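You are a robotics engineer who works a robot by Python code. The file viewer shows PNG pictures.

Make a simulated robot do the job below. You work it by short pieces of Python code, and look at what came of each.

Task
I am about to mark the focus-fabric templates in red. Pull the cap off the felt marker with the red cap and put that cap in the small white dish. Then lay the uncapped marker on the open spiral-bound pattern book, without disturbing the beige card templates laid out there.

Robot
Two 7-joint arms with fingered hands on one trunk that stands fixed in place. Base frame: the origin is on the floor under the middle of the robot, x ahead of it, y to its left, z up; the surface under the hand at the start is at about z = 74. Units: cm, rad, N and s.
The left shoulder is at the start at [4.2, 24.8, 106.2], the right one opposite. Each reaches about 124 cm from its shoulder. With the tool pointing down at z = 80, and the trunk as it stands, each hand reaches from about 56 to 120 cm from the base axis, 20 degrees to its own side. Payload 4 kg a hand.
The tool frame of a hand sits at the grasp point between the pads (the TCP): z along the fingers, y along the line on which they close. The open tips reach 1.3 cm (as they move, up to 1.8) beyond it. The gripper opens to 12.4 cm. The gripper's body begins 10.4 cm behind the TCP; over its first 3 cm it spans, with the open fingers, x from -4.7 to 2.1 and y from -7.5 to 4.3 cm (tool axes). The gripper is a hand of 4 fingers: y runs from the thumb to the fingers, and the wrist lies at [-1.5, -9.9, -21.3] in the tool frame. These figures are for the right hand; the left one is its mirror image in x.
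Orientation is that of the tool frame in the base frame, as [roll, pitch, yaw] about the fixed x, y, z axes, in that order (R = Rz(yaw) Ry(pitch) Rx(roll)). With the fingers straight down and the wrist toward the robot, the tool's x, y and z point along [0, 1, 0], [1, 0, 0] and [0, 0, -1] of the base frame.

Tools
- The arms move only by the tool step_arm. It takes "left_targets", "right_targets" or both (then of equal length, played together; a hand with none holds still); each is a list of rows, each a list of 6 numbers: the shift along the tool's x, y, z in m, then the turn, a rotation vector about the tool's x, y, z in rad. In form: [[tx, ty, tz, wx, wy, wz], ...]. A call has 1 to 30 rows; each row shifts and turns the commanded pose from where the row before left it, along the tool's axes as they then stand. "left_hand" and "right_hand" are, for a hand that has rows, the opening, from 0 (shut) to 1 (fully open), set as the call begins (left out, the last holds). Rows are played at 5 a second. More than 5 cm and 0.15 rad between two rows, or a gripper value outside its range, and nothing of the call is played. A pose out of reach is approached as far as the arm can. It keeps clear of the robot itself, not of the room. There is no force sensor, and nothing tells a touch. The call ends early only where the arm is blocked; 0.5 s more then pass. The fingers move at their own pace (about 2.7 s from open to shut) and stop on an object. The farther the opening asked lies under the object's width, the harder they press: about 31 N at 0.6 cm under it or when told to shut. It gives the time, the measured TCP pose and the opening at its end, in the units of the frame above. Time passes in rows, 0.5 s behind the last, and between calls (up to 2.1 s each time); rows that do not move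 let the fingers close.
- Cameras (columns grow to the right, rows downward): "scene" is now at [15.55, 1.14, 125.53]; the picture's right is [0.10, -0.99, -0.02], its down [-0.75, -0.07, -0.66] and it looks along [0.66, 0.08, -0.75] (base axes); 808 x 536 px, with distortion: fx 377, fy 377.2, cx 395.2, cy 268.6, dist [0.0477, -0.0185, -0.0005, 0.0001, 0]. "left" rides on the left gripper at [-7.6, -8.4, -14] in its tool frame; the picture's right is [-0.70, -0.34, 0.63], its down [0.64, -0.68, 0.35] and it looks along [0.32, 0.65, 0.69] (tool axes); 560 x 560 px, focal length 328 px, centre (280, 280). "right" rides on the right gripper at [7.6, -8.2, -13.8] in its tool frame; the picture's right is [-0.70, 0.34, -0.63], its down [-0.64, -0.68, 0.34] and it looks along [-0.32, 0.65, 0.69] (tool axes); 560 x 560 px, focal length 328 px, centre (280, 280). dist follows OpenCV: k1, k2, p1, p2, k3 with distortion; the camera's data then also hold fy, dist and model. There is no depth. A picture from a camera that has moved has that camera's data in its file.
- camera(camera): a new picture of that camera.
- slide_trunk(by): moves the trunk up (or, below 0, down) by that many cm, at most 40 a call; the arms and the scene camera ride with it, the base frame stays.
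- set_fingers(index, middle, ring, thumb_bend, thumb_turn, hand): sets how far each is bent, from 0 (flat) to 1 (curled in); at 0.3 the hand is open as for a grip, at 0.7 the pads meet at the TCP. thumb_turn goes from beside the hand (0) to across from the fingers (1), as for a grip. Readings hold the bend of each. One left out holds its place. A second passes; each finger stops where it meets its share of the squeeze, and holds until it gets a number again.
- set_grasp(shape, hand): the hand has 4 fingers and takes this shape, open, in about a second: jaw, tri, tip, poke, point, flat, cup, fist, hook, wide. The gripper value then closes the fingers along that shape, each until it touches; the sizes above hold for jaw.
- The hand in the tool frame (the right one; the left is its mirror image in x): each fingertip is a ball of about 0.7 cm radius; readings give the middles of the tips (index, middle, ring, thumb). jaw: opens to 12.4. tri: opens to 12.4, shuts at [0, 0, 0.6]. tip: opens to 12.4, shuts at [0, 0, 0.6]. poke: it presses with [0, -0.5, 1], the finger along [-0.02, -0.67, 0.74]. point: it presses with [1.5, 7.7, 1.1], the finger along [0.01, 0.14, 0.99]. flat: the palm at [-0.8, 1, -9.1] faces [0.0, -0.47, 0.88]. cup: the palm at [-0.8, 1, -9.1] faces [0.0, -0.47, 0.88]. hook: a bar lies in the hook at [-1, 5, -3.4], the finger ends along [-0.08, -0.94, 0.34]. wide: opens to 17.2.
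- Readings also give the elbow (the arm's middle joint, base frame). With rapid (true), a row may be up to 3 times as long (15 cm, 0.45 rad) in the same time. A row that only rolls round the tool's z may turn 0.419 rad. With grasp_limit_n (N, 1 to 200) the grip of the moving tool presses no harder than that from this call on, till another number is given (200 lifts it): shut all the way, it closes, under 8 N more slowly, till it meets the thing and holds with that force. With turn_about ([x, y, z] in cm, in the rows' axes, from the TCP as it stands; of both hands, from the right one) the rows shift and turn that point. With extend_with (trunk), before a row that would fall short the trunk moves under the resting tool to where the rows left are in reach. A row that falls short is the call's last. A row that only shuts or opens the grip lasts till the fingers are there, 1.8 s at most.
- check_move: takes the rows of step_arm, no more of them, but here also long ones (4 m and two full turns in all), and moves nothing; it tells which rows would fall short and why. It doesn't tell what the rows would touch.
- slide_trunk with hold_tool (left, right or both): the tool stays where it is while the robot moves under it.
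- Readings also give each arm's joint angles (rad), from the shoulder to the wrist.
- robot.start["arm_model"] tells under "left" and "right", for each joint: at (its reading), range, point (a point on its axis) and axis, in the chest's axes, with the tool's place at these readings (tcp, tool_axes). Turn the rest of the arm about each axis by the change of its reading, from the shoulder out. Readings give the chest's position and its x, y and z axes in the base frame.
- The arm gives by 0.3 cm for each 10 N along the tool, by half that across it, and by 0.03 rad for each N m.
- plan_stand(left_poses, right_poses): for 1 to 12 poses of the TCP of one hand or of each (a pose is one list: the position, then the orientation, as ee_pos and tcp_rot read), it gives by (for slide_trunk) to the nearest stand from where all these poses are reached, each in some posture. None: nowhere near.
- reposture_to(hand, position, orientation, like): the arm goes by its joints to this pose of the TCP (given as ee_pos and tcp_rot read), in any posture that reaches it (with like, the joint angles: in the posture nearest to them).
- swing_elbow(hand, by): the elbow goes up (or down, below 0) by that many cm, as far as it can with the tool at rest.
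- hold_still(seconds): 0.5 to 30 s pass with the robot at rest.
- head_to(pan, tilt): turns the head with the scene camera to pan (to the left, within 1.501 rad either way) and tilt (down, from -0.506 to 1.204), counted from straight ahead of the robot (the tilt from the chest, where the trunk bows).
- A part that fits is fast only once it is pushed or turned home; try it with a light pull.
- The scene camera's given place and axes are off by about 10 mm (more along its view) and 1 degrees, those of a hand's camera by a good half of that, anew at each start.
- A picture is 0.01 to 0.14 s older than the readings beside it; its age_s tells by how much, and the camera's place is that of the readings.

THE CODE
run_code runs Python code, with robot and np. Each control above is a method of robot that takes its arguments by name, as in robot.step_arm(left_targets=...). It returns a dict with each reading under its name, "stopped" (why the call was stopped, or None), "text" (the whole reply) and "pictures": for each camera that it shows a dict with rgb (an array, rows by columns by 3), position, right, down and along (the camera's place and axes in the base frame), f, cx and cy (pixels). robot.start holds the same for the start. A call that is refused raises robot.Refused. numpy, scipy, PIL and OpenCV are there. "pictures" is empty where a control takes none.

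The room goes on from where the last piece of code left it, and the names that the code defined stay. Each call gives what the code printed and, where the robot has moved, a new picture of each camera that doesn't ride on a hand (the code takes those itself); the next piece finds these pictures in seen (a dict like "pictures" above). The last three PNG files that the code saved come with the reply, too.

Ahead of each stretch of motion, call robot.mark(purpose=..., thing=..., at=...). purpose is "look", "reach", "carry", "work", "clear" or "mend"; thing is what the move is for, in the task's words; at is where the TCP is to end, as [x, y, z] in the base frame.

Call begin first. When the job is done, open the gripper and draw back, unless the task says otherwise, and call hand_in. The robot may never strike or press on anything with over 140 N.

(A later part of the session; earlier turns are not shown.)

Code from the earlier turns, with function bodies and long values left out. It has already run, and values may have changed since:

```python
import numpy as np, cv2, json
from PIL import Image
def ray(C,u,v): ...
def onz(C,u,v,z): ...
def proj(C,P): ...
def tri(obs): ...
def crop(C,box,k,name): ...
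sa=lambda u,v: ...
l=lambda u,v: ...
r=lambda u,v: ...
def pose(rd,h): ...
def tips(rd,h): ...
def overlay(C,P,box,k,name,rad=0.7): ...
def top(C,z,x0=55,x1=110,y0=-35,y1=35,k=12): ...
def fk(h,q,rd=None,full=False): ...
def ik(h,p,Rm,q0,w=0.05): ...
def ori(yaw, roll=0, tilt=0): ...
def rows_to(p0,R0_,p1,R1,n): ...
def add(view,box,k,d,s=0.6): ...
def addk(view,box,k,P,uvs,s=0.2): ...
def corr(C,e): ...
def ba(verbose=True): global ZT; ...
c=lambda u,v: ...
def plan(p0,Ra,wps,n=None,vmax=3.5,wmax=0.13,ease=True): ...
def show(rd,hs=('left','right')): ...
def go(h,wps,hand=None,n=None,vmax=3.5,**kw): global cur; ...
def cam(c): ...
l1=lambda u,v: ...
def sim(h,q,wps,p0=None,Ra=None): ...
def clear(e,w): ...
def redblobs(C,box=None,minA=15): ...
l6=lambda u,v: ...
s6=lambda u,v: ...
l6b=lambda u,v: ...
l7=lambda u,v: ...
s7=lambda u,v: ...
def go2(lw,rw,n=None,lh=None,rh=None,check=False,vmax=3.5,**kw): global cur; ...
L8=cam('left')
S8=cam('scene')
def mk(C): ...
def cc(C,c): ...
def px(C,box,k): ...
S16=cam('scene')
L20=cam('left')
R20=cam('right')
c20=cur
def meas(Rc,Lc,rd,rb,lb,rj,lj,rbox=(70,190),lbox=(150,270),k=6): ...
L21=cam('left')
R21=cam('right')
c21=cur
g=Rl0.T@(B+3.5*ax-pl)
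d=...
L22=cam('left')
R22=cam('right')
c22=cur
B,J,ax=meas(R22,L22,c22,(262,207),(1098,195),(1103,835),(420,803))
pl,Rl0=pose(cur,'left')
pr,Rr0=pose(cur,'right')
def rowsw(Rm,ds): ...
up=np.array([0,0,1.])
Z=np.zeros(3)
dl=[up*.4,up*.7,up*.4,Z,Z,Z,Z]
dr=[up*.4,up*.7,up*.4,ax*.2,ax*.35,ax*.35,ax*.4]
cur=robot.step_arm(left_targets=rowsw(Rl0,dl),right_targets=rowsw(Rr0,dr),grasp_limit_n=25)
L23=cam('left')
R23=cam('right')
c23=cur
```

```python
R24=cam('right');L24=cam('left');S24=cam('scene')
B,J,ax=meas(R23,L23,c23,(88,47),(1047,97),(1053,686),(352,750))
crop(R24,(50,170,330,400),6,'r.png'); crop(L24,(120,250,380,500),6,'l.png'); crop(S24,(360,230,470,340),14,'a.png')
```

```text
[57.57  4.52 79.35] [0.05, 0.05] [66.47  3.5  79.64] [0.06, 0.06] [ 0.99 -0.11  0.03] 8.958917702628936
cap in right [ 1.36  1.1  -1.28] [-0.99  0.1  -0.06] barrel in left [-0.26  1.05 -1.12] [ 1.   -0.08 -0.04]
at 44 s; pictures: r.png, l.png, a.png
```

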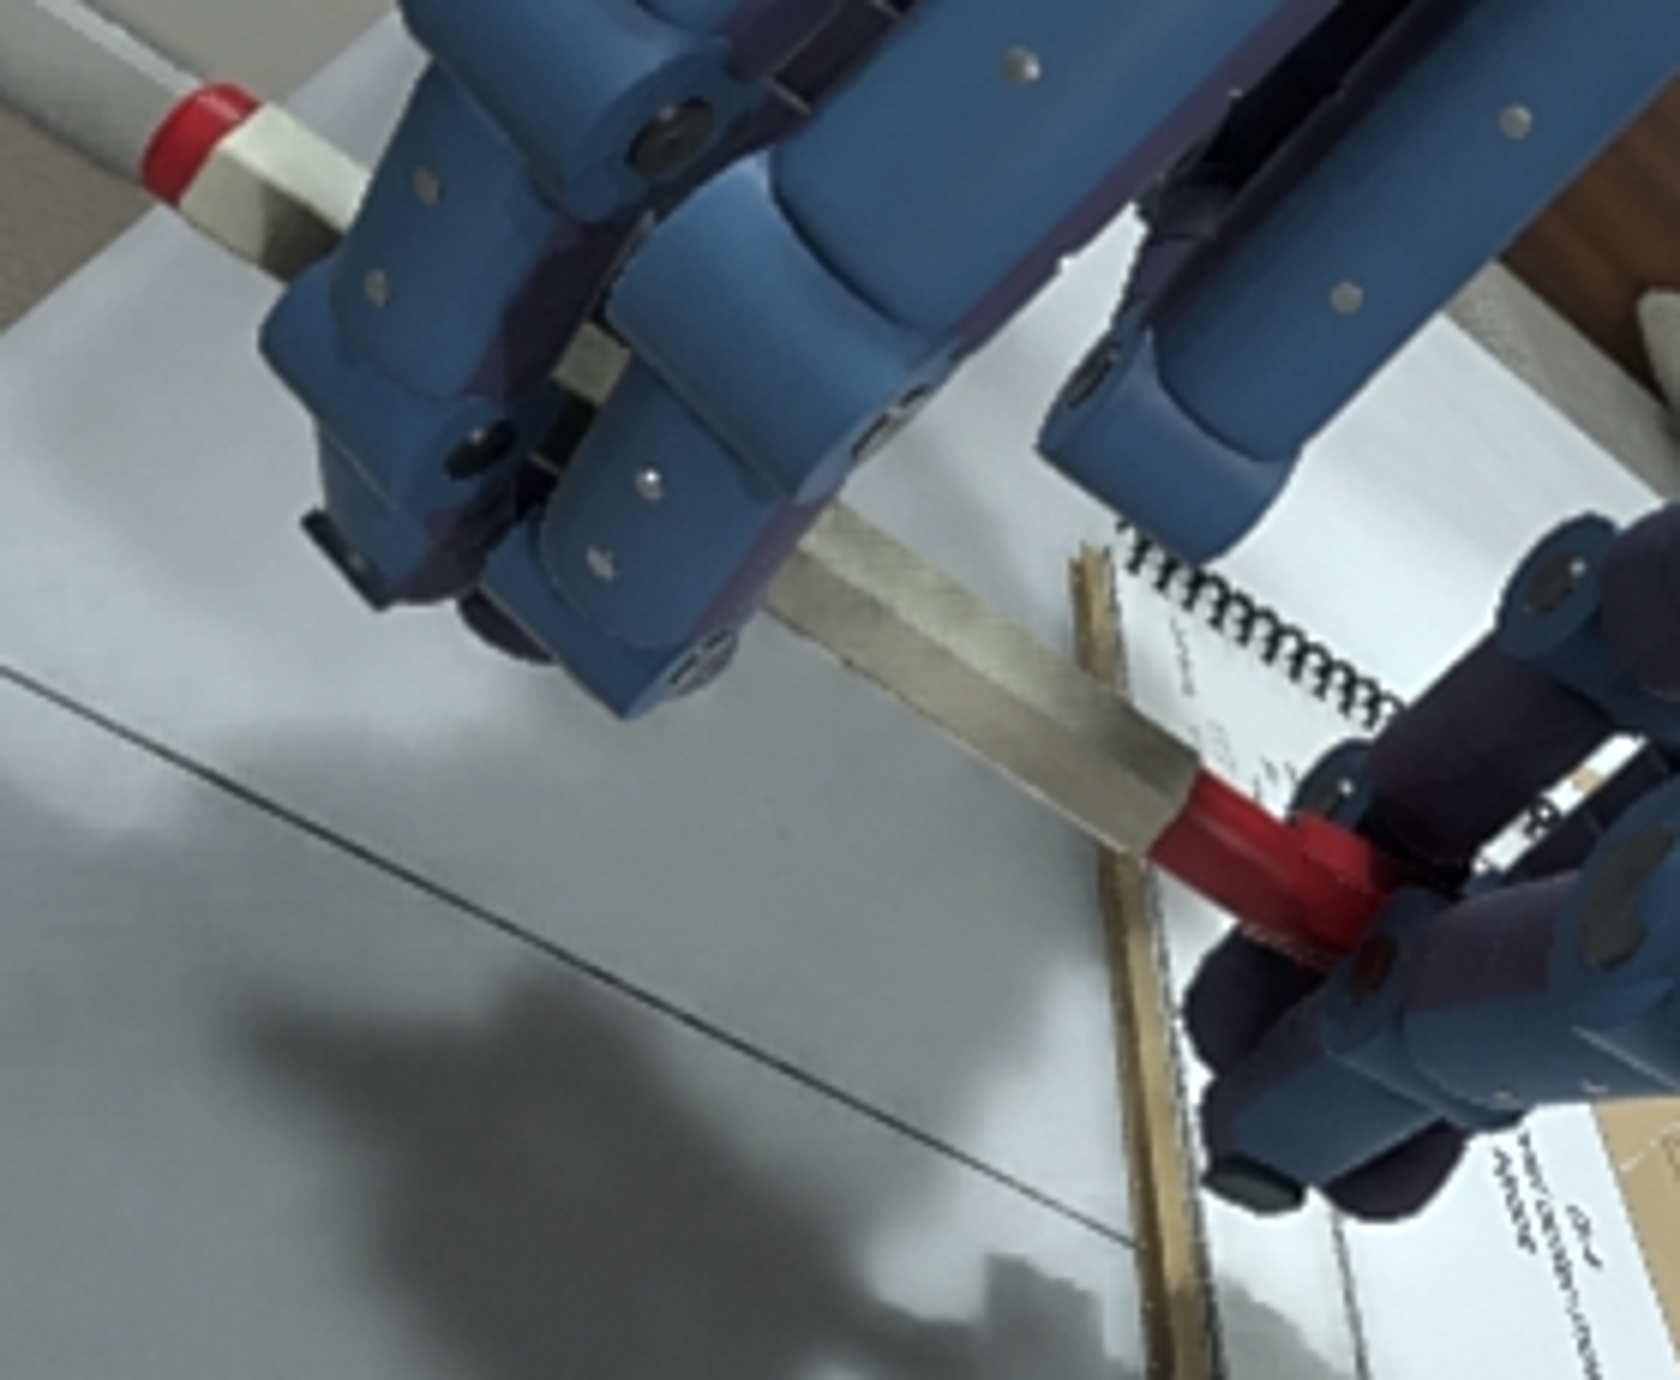

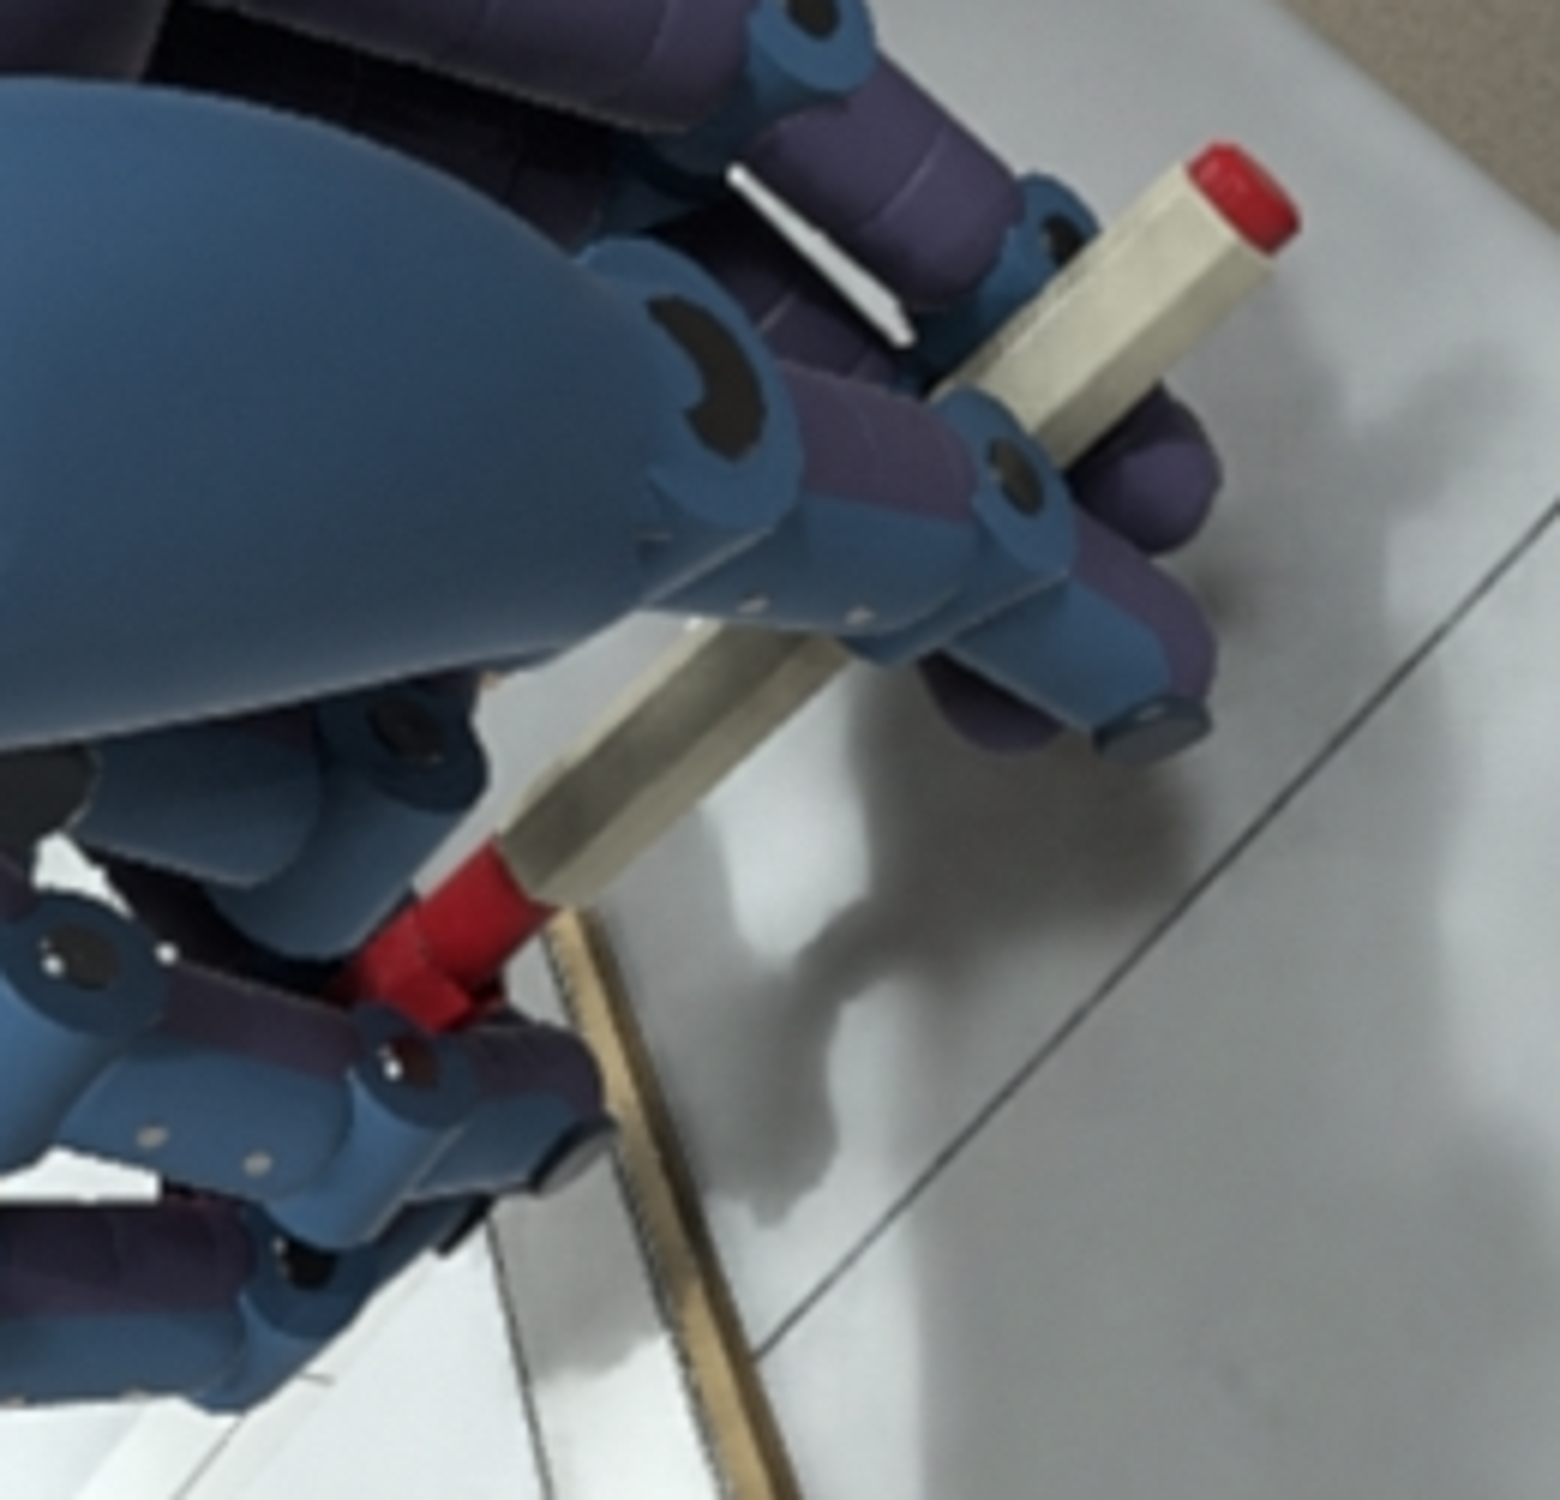

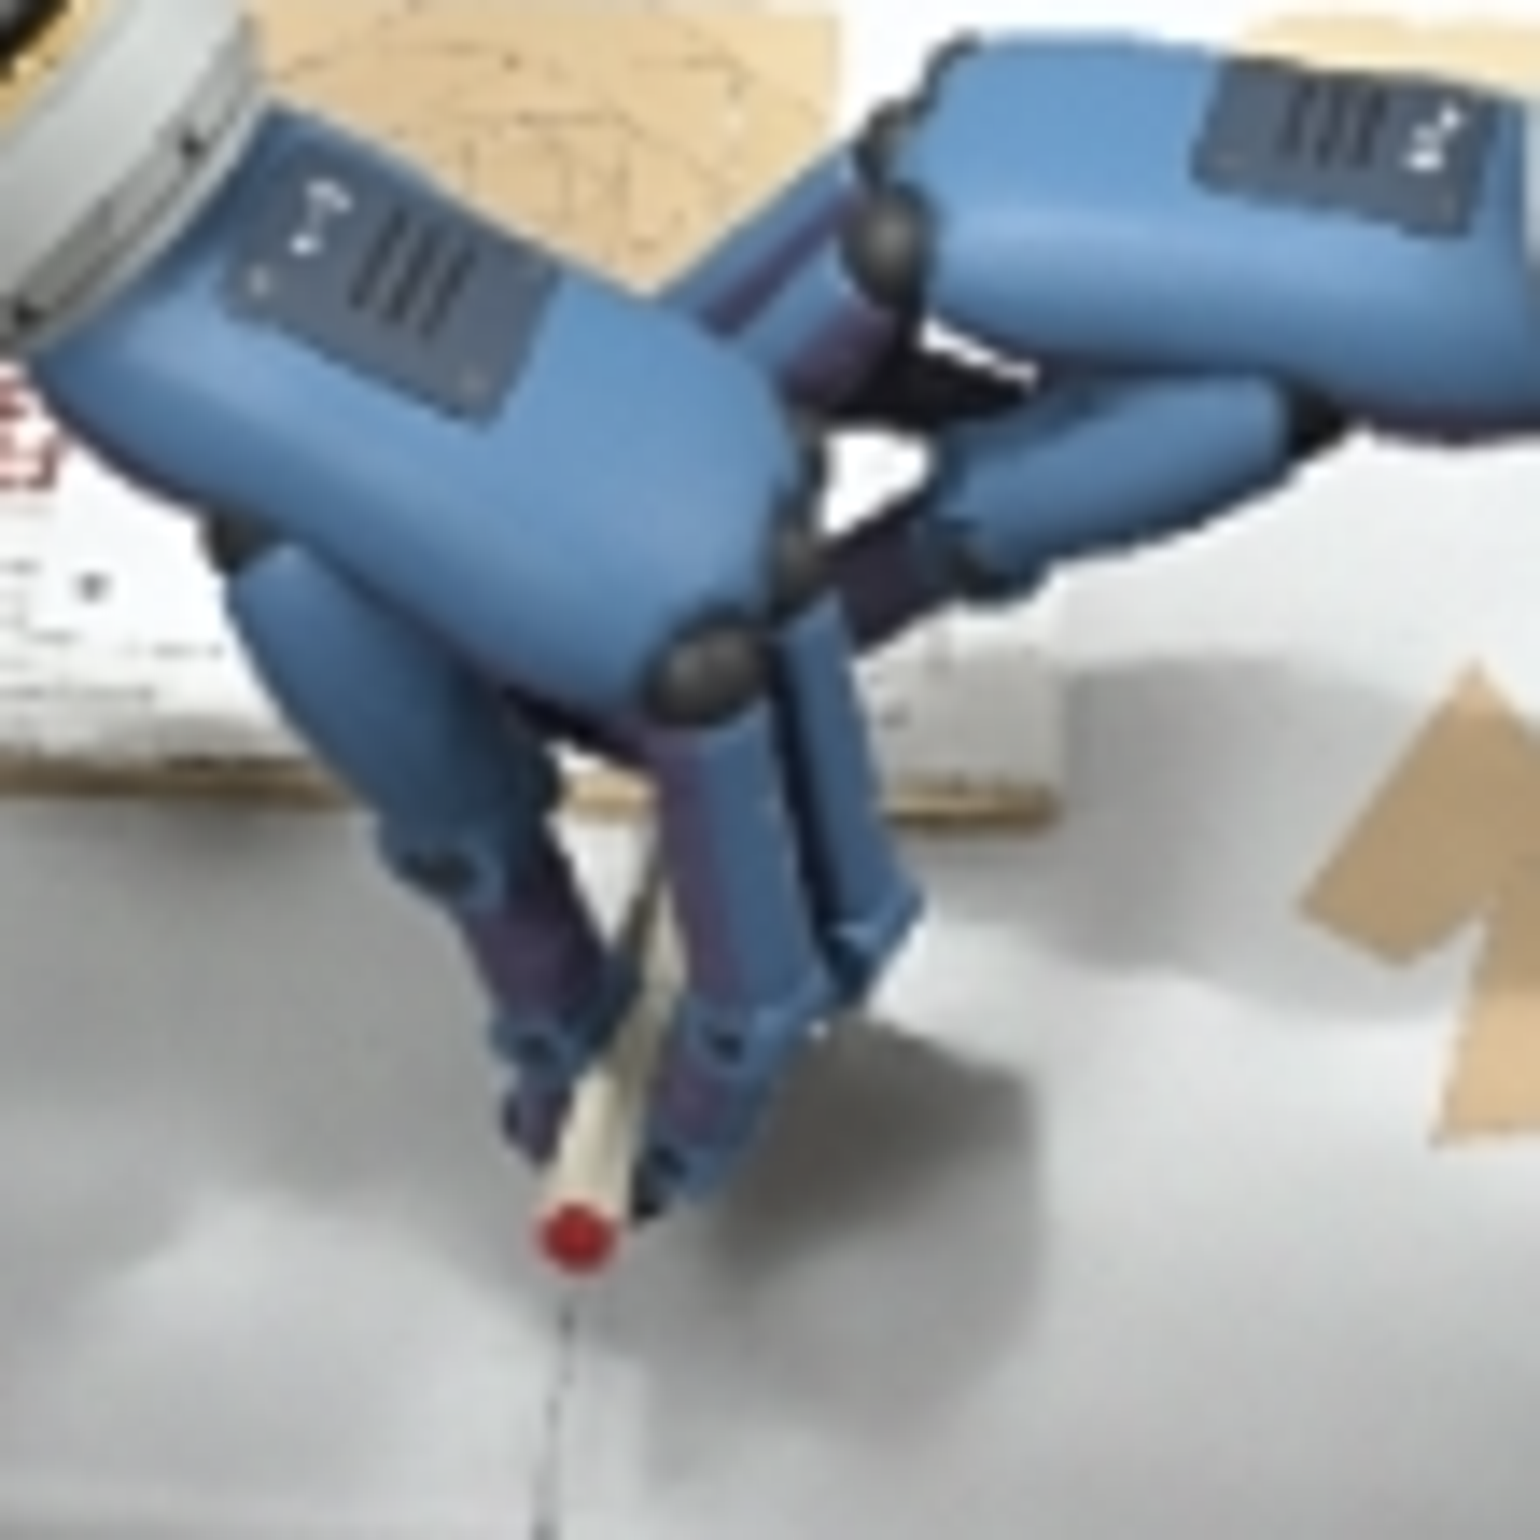

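```python
pl,Rl0=pose(cur,'left'); pr,Rr0=pose(cur,'right')
cur=robot.step_arm(left_targets=rowsw(Rl0,[Z,Z]),right_targets=rowsw(Rr0,[ax*.25,ax*.3]),grasp_limit_n=12); show(cur)
L25=cam('left');R25=cam('right'); c25=cur
crop(R25,(40,160,330,400),6,'r.png'); crop(L25,(120,250,380,500),6,'l.png')
```

```text
t 44.9 stopped None
left [61.39, 4.96, 78.06] [2.993, -0.003, -0.207] gap 0.0 tips [[-0.94, 1.06, 0.53], [0.84, 0.13, 0.28], [2.38, -0.63, -8.0], [-0.1, -0.16, 0.77]] bend [0.67, 0.71, 1.0, 0.74, 1.0] q [0.705, 0.52, -0.698, 1.859, 1.47, -1.463, -0.853] elbow [32.46, 48.74, 81.48]
right [70.16, 2.75, 78.03] [2.618, -0.066, 2.97] gap 0.0 tips [[0.84, 0.8, 0.54], [-0.96, 0.3, 0.26], [-2.4, -0.59, -7.91], [0.06, 0.14, 0.62]] bend [0.69, 0.71, 1.0, 0.73, 1.0] q [0.749, 0.518, -0.815, 1.703, 1.614, -0.894, -0.754] elbow [33.71, -48.17, 82.53]
at 45 s; pictures: scene, r.png, l.png
```

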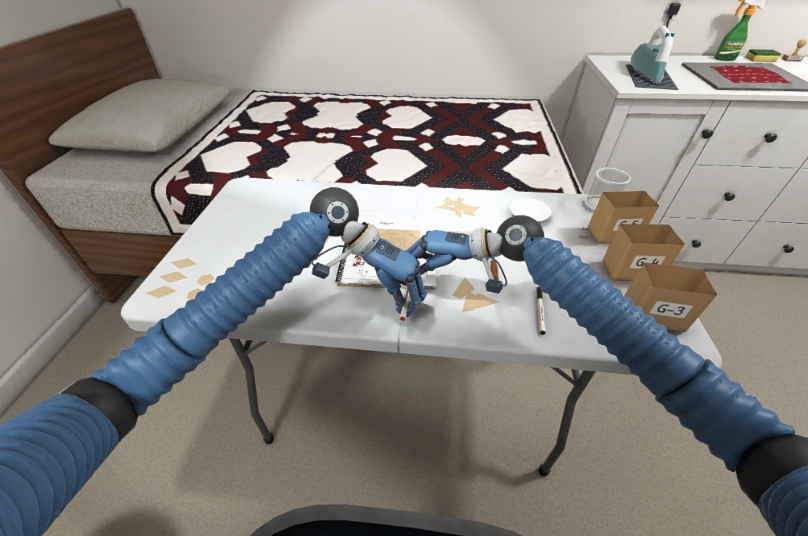

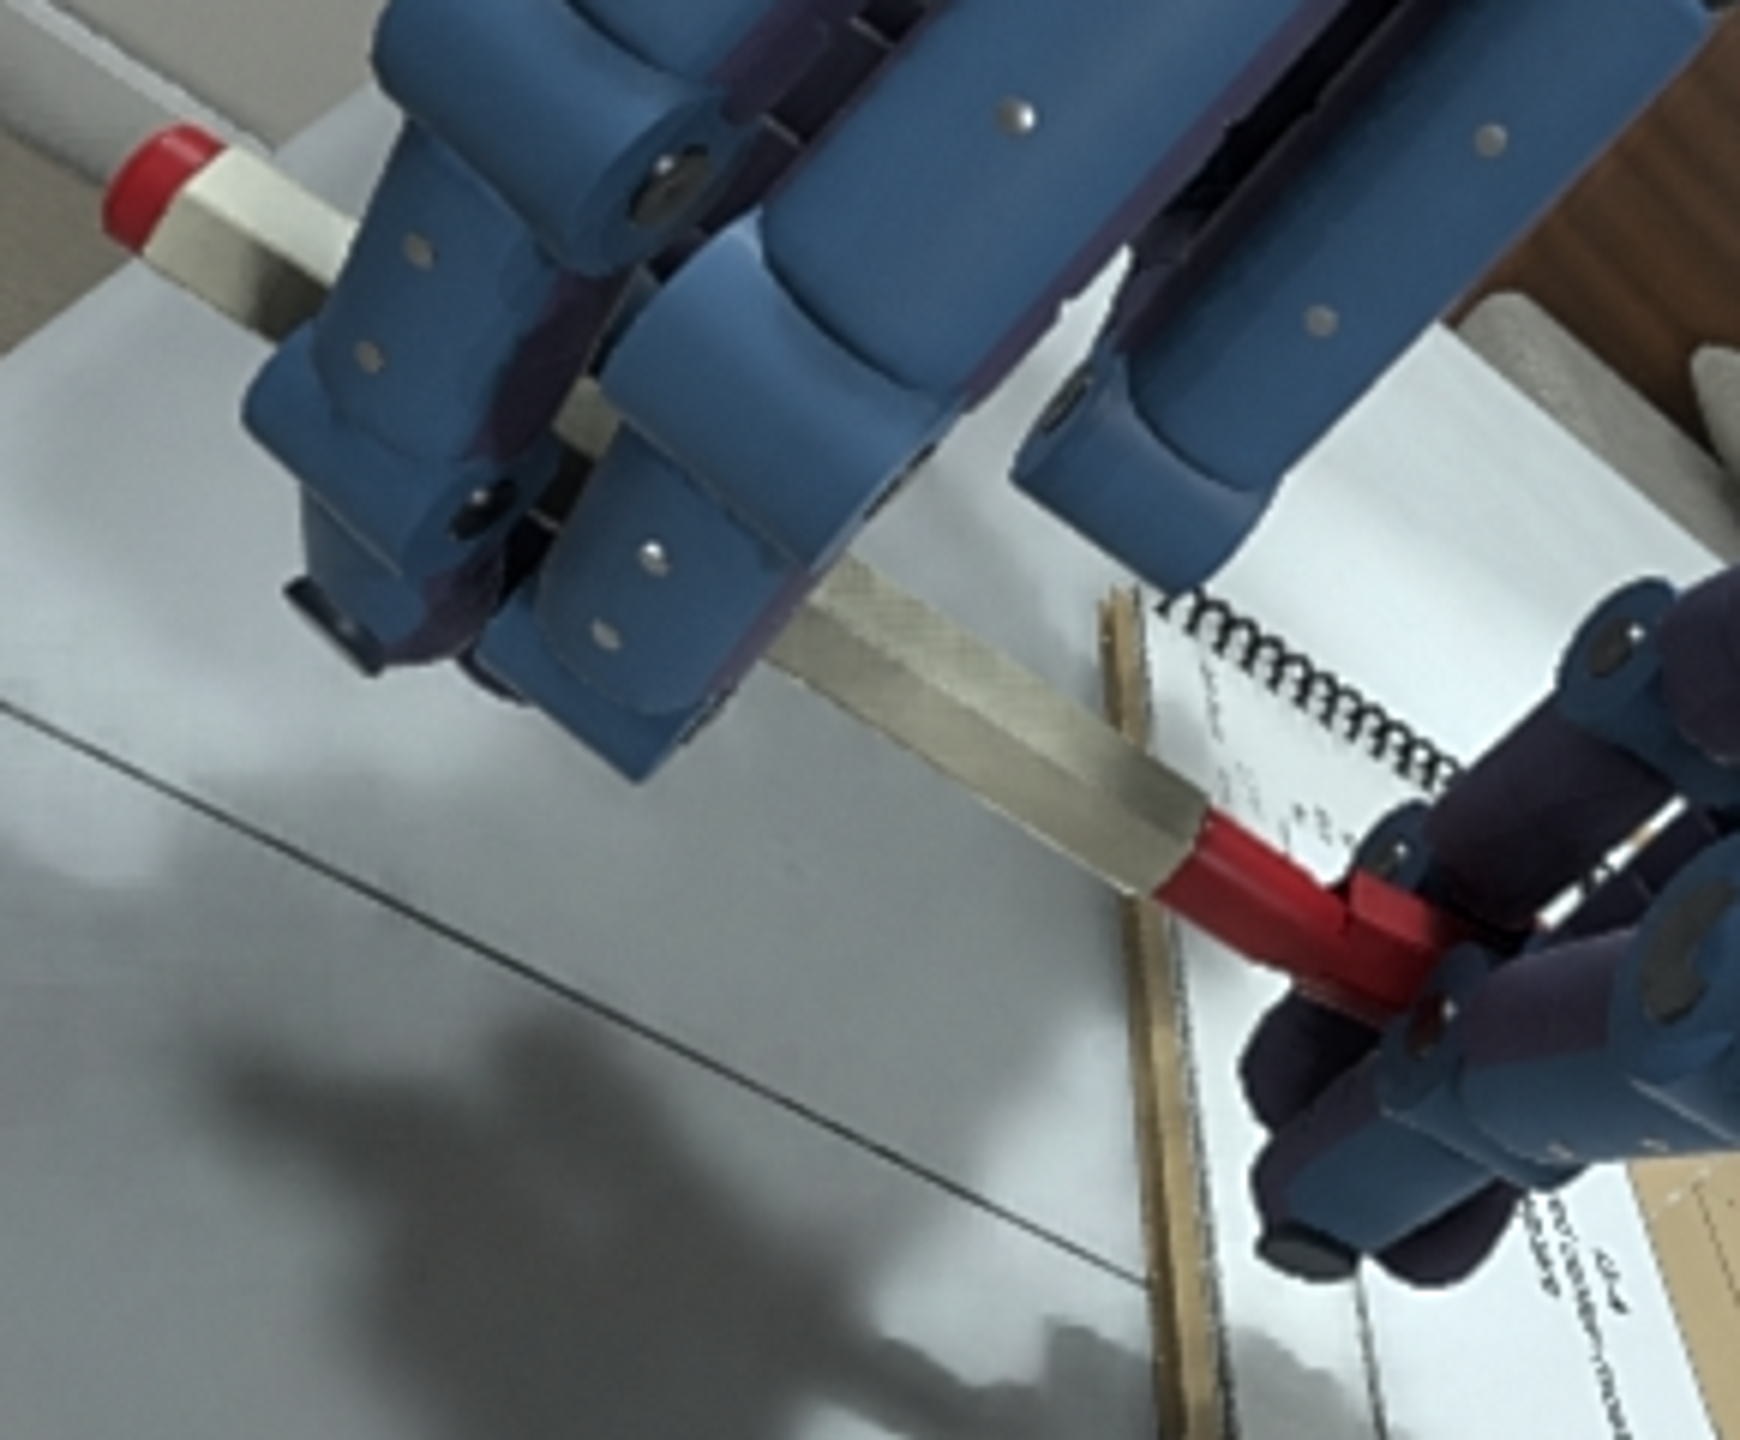

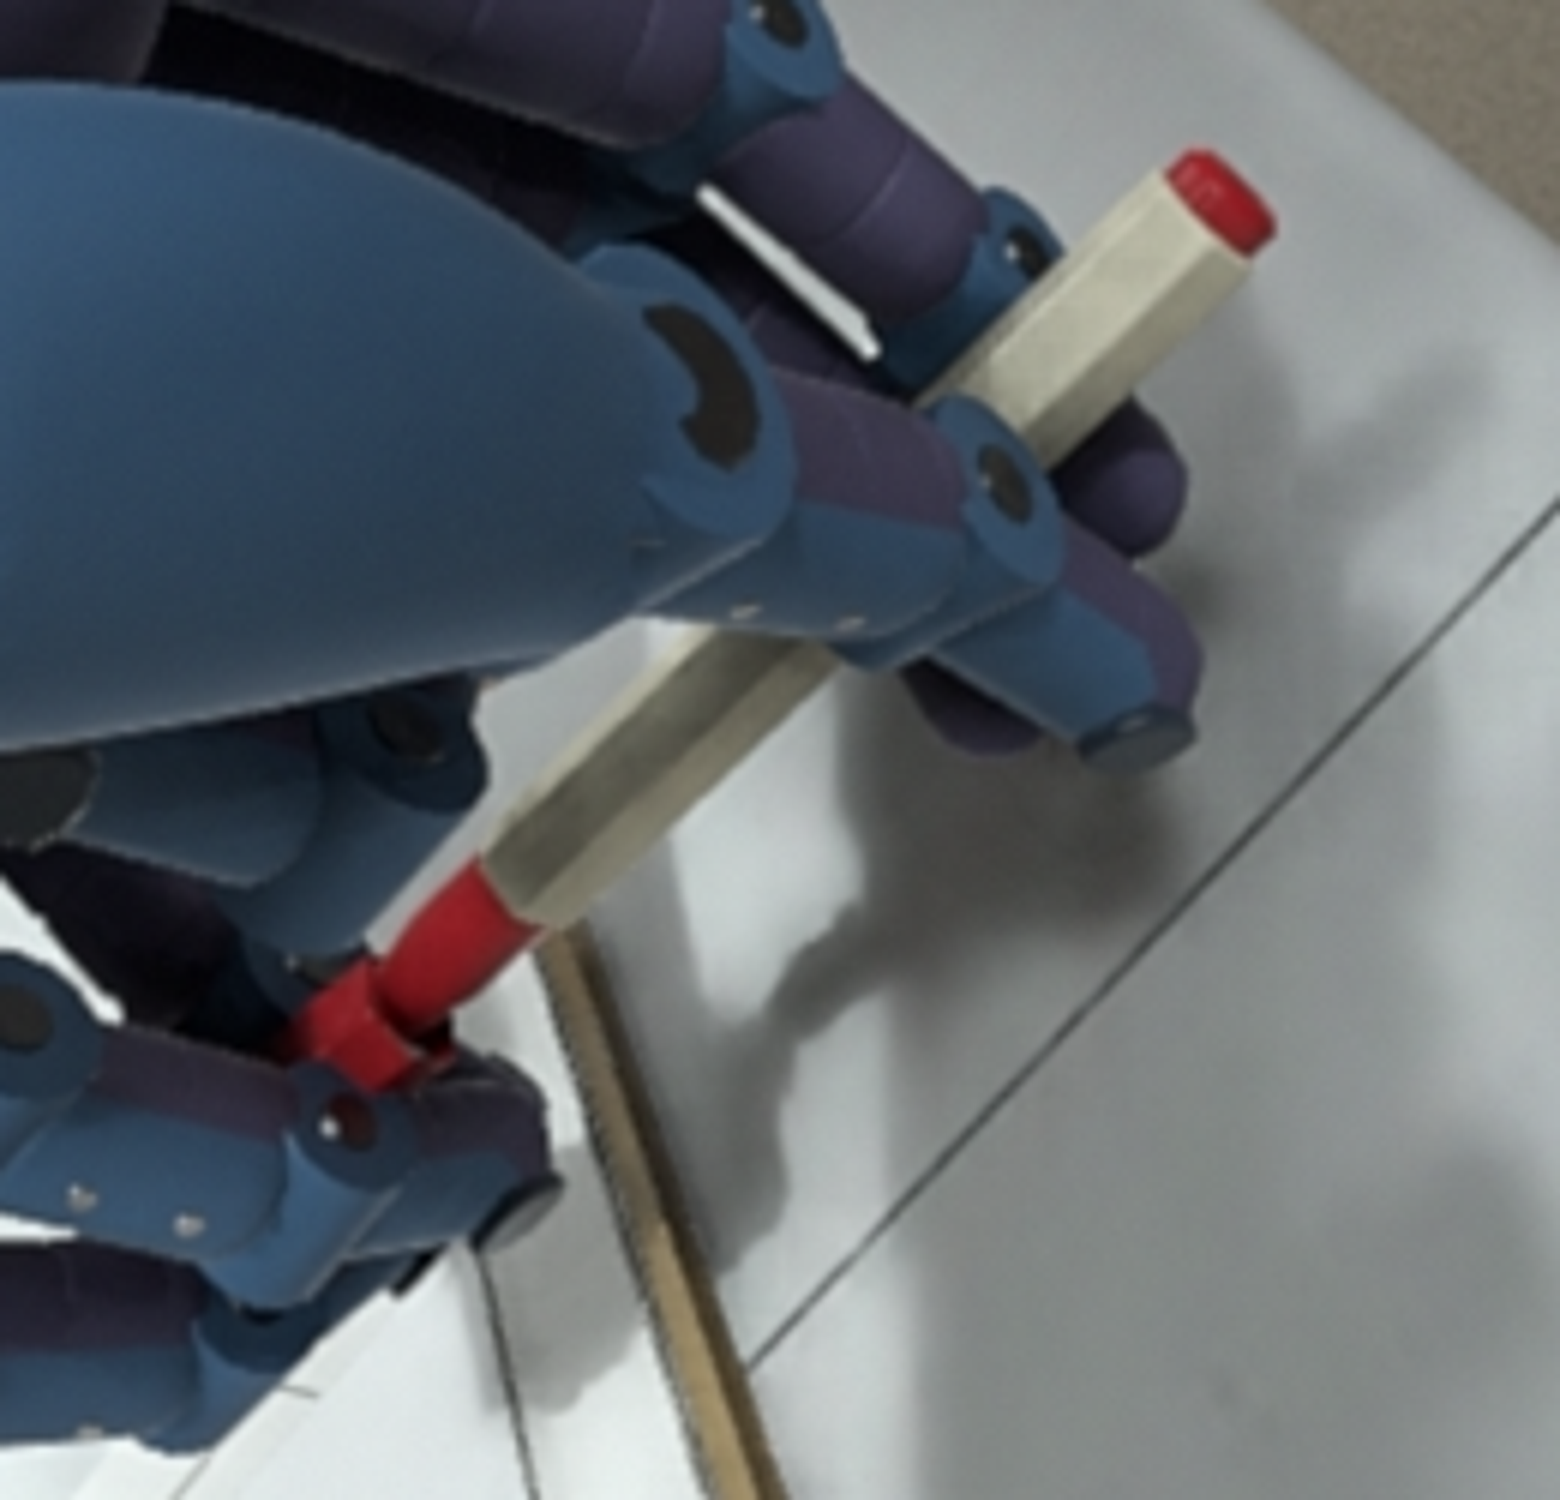

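```python
pr,Rr0=pose(cur,'right')
cur=robot.step_arm(right_targets=rowsw(Rr0,[ax*.5,ax*.8,ax*.9,ax*.6+up*.2])); show(cur)
L26=cam('left');R26=cam('right'); c26=cur
crop(R26,(0,140,340,410),5,'r.png'); crop(L26,(90,250,380,530),5,'l.png')
```

```text
t 46.1 stopped None
left [61.39, 4.95, 78.05] [2.994, -0.004, -0.207] gap 0.0 tips [[-0.91, 1.0, 0.51], [0.84, 0.13, 0.28], [2.38, -0.63, -8.0], [0.0, -0.24, 0.64]] bend [0.67, 0.71, 1.0, 0.72, 1.0] q [0.707, 0.52, -0.698, 1.859, 1.47, -1.464, -0.855] elbow [32.45, 48.7, 81.48]
right [72.85, 2.5, 78.24] [2.618, -0.066, 2.97] gap 0.0 tips [[0.97, 0.75, 0.55], [-0.96, 0.3, 0.26], [-2.4, -0.59, -7.91], [0.06, 0.14, 0.62]] bend [0.69, 0.71, 1.0, 0.74, 1.0] q [0.777, 0.494, -0.803, 1.634, 1.642, -0.923, -0.796] elbow [35.12, -47.07, 83.12]
at 46 s; pictures: scene, r.png, l.png
```

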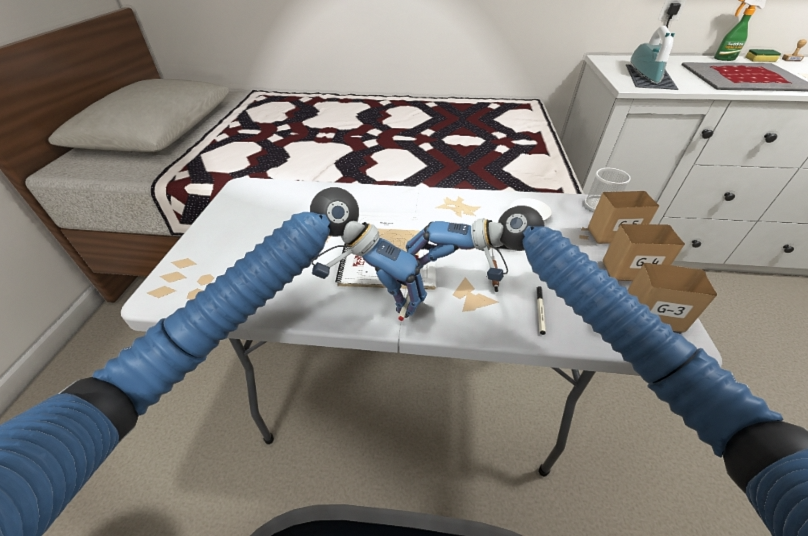

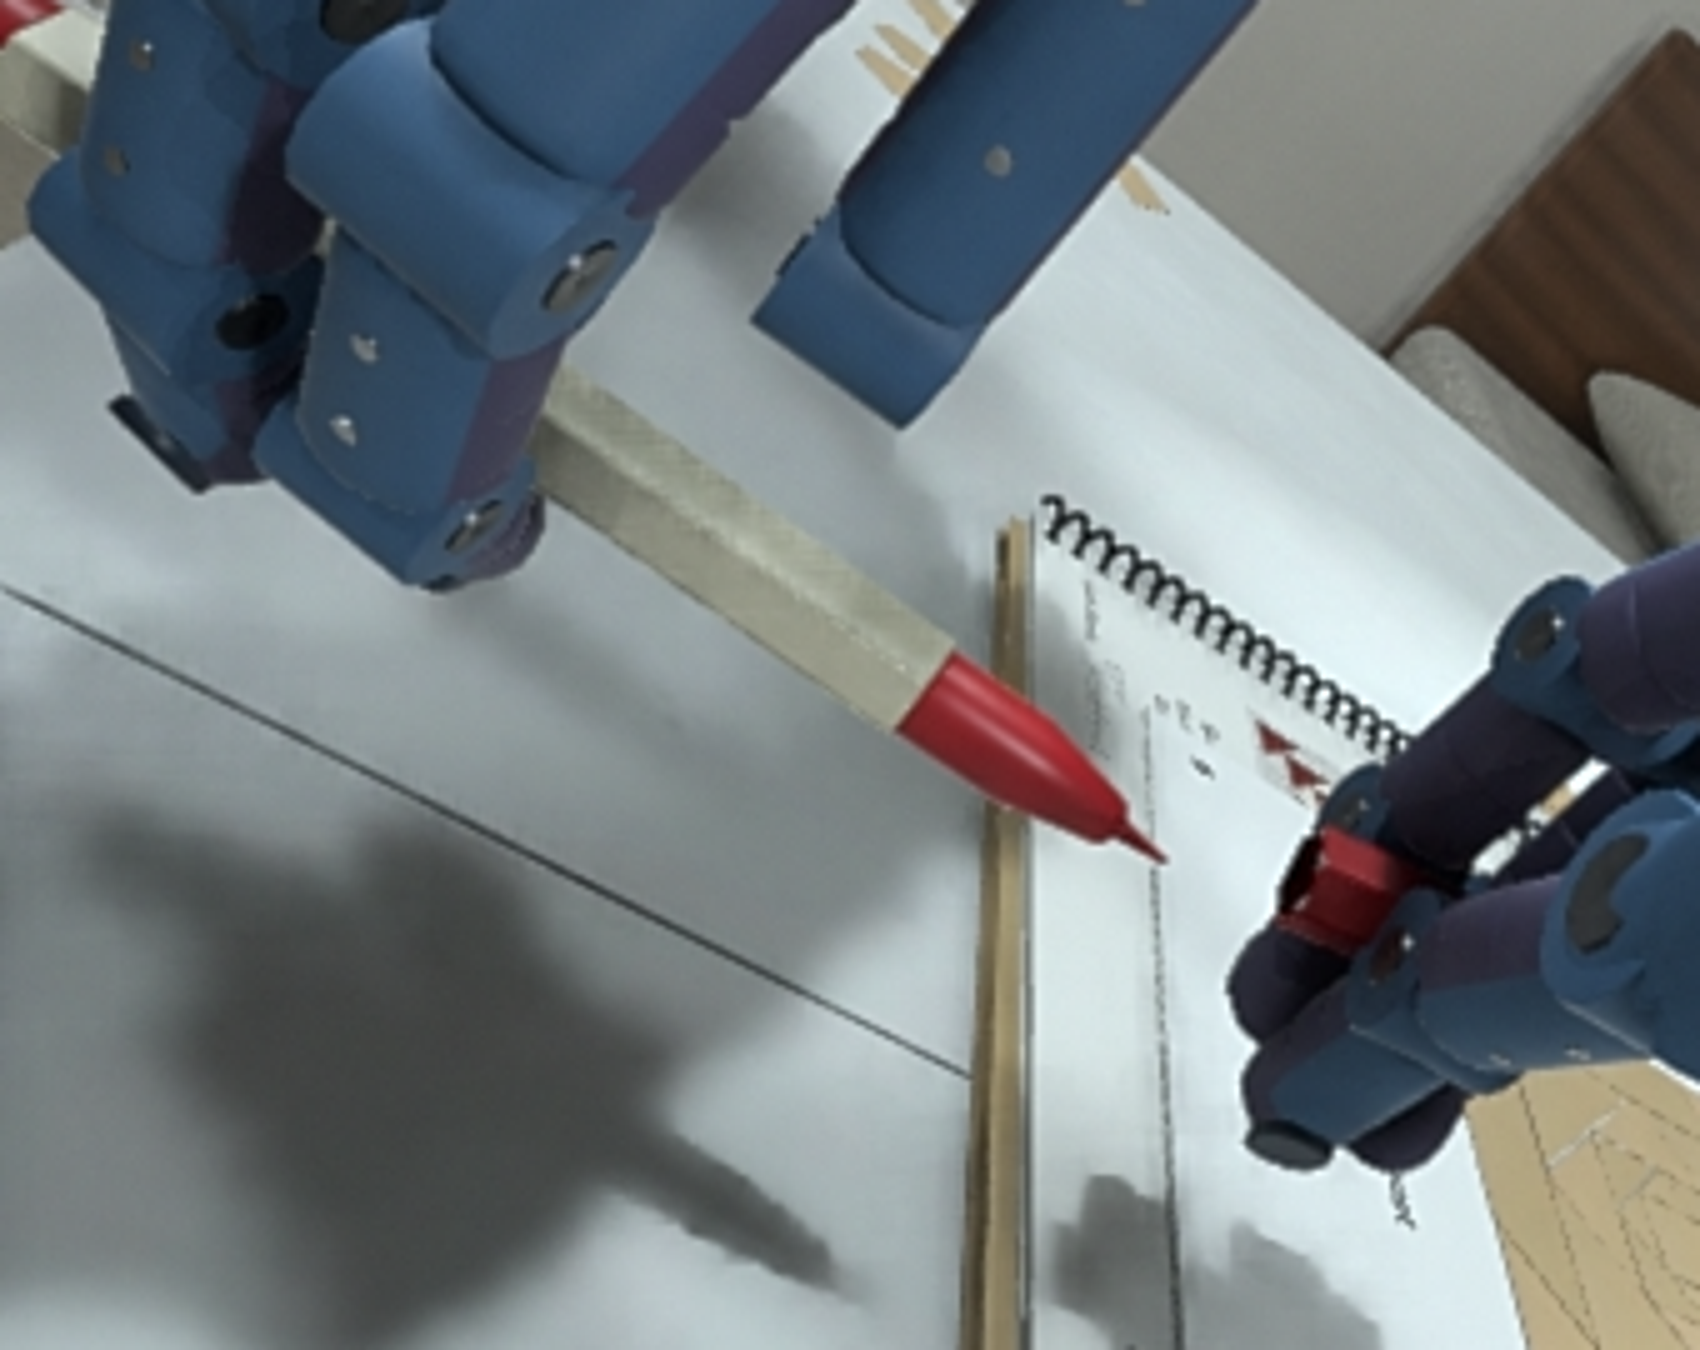

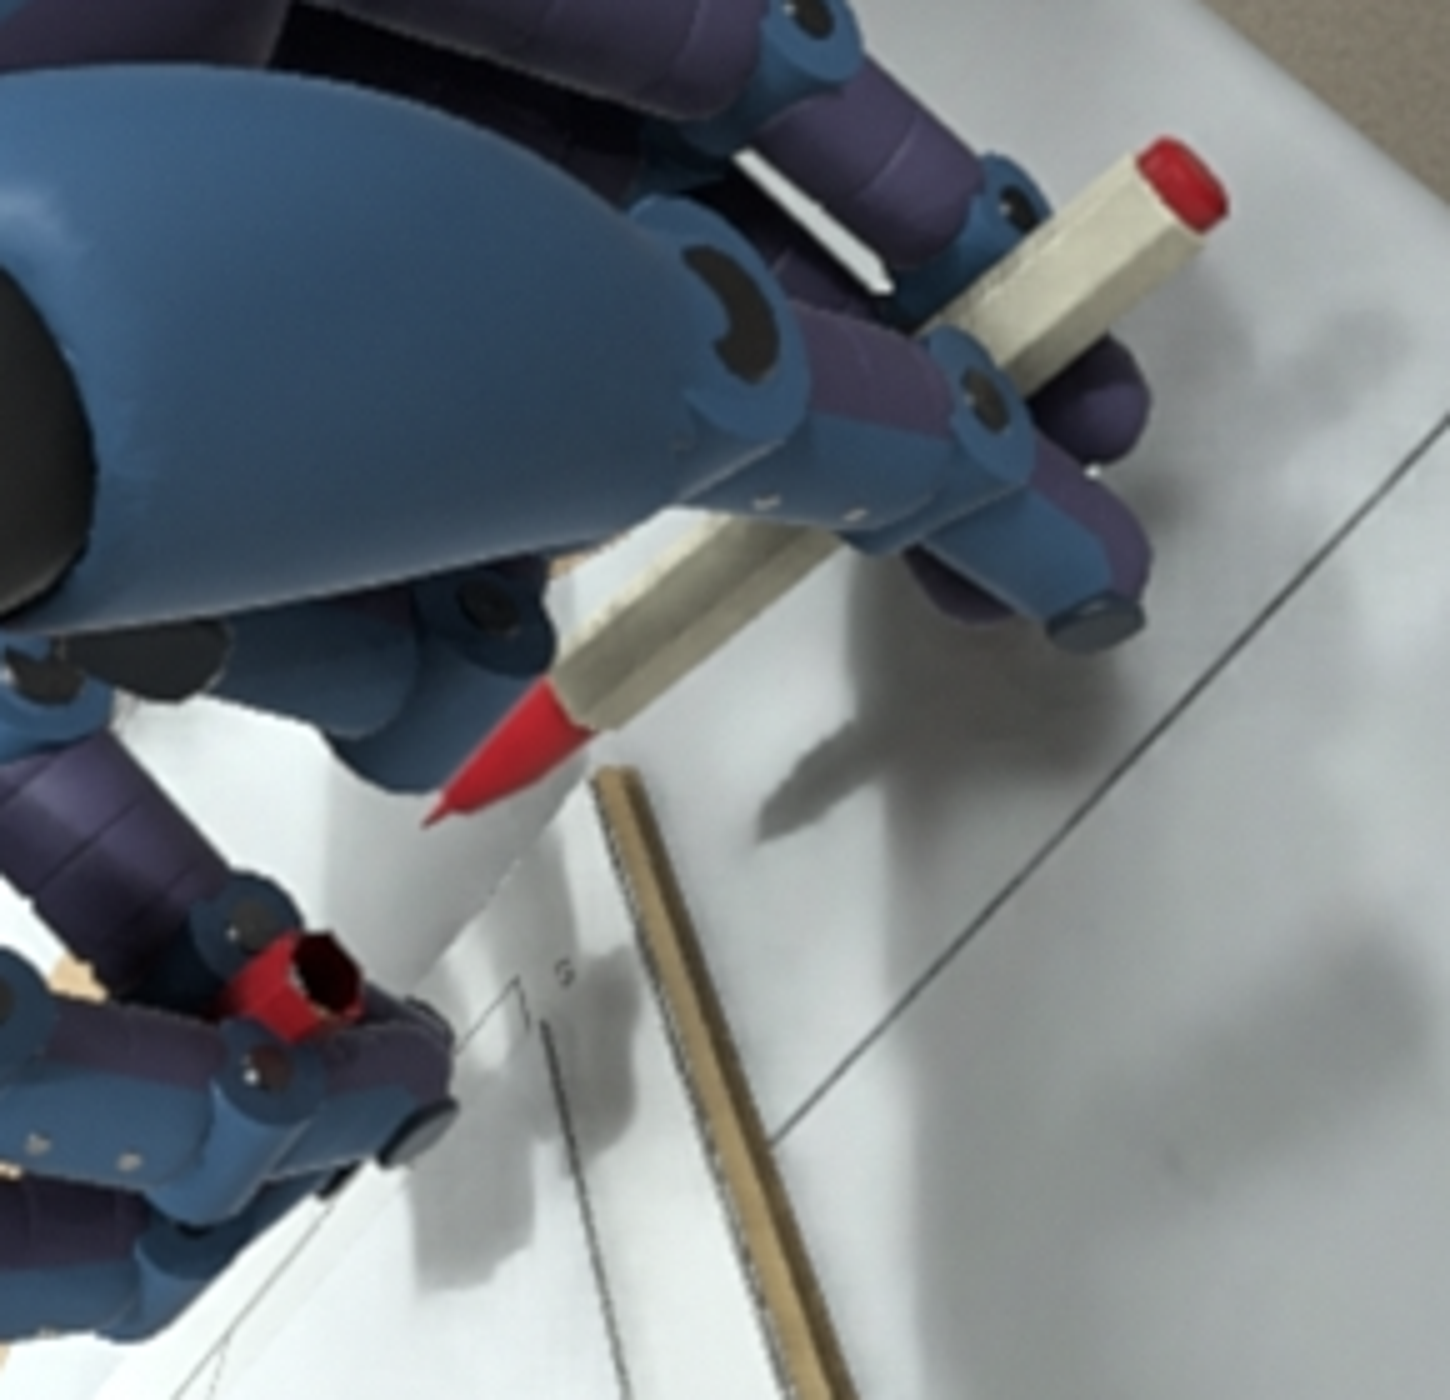

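```python
crop(S8,(515,115,590,170),18,'a.png'); crop(L8,(80,35,140,115),16,'l.png'); crop(S16,(495,185,570,240),18,'r.png')
```

```text
at 46 s; pictures: a.png, l.png, r.png
```

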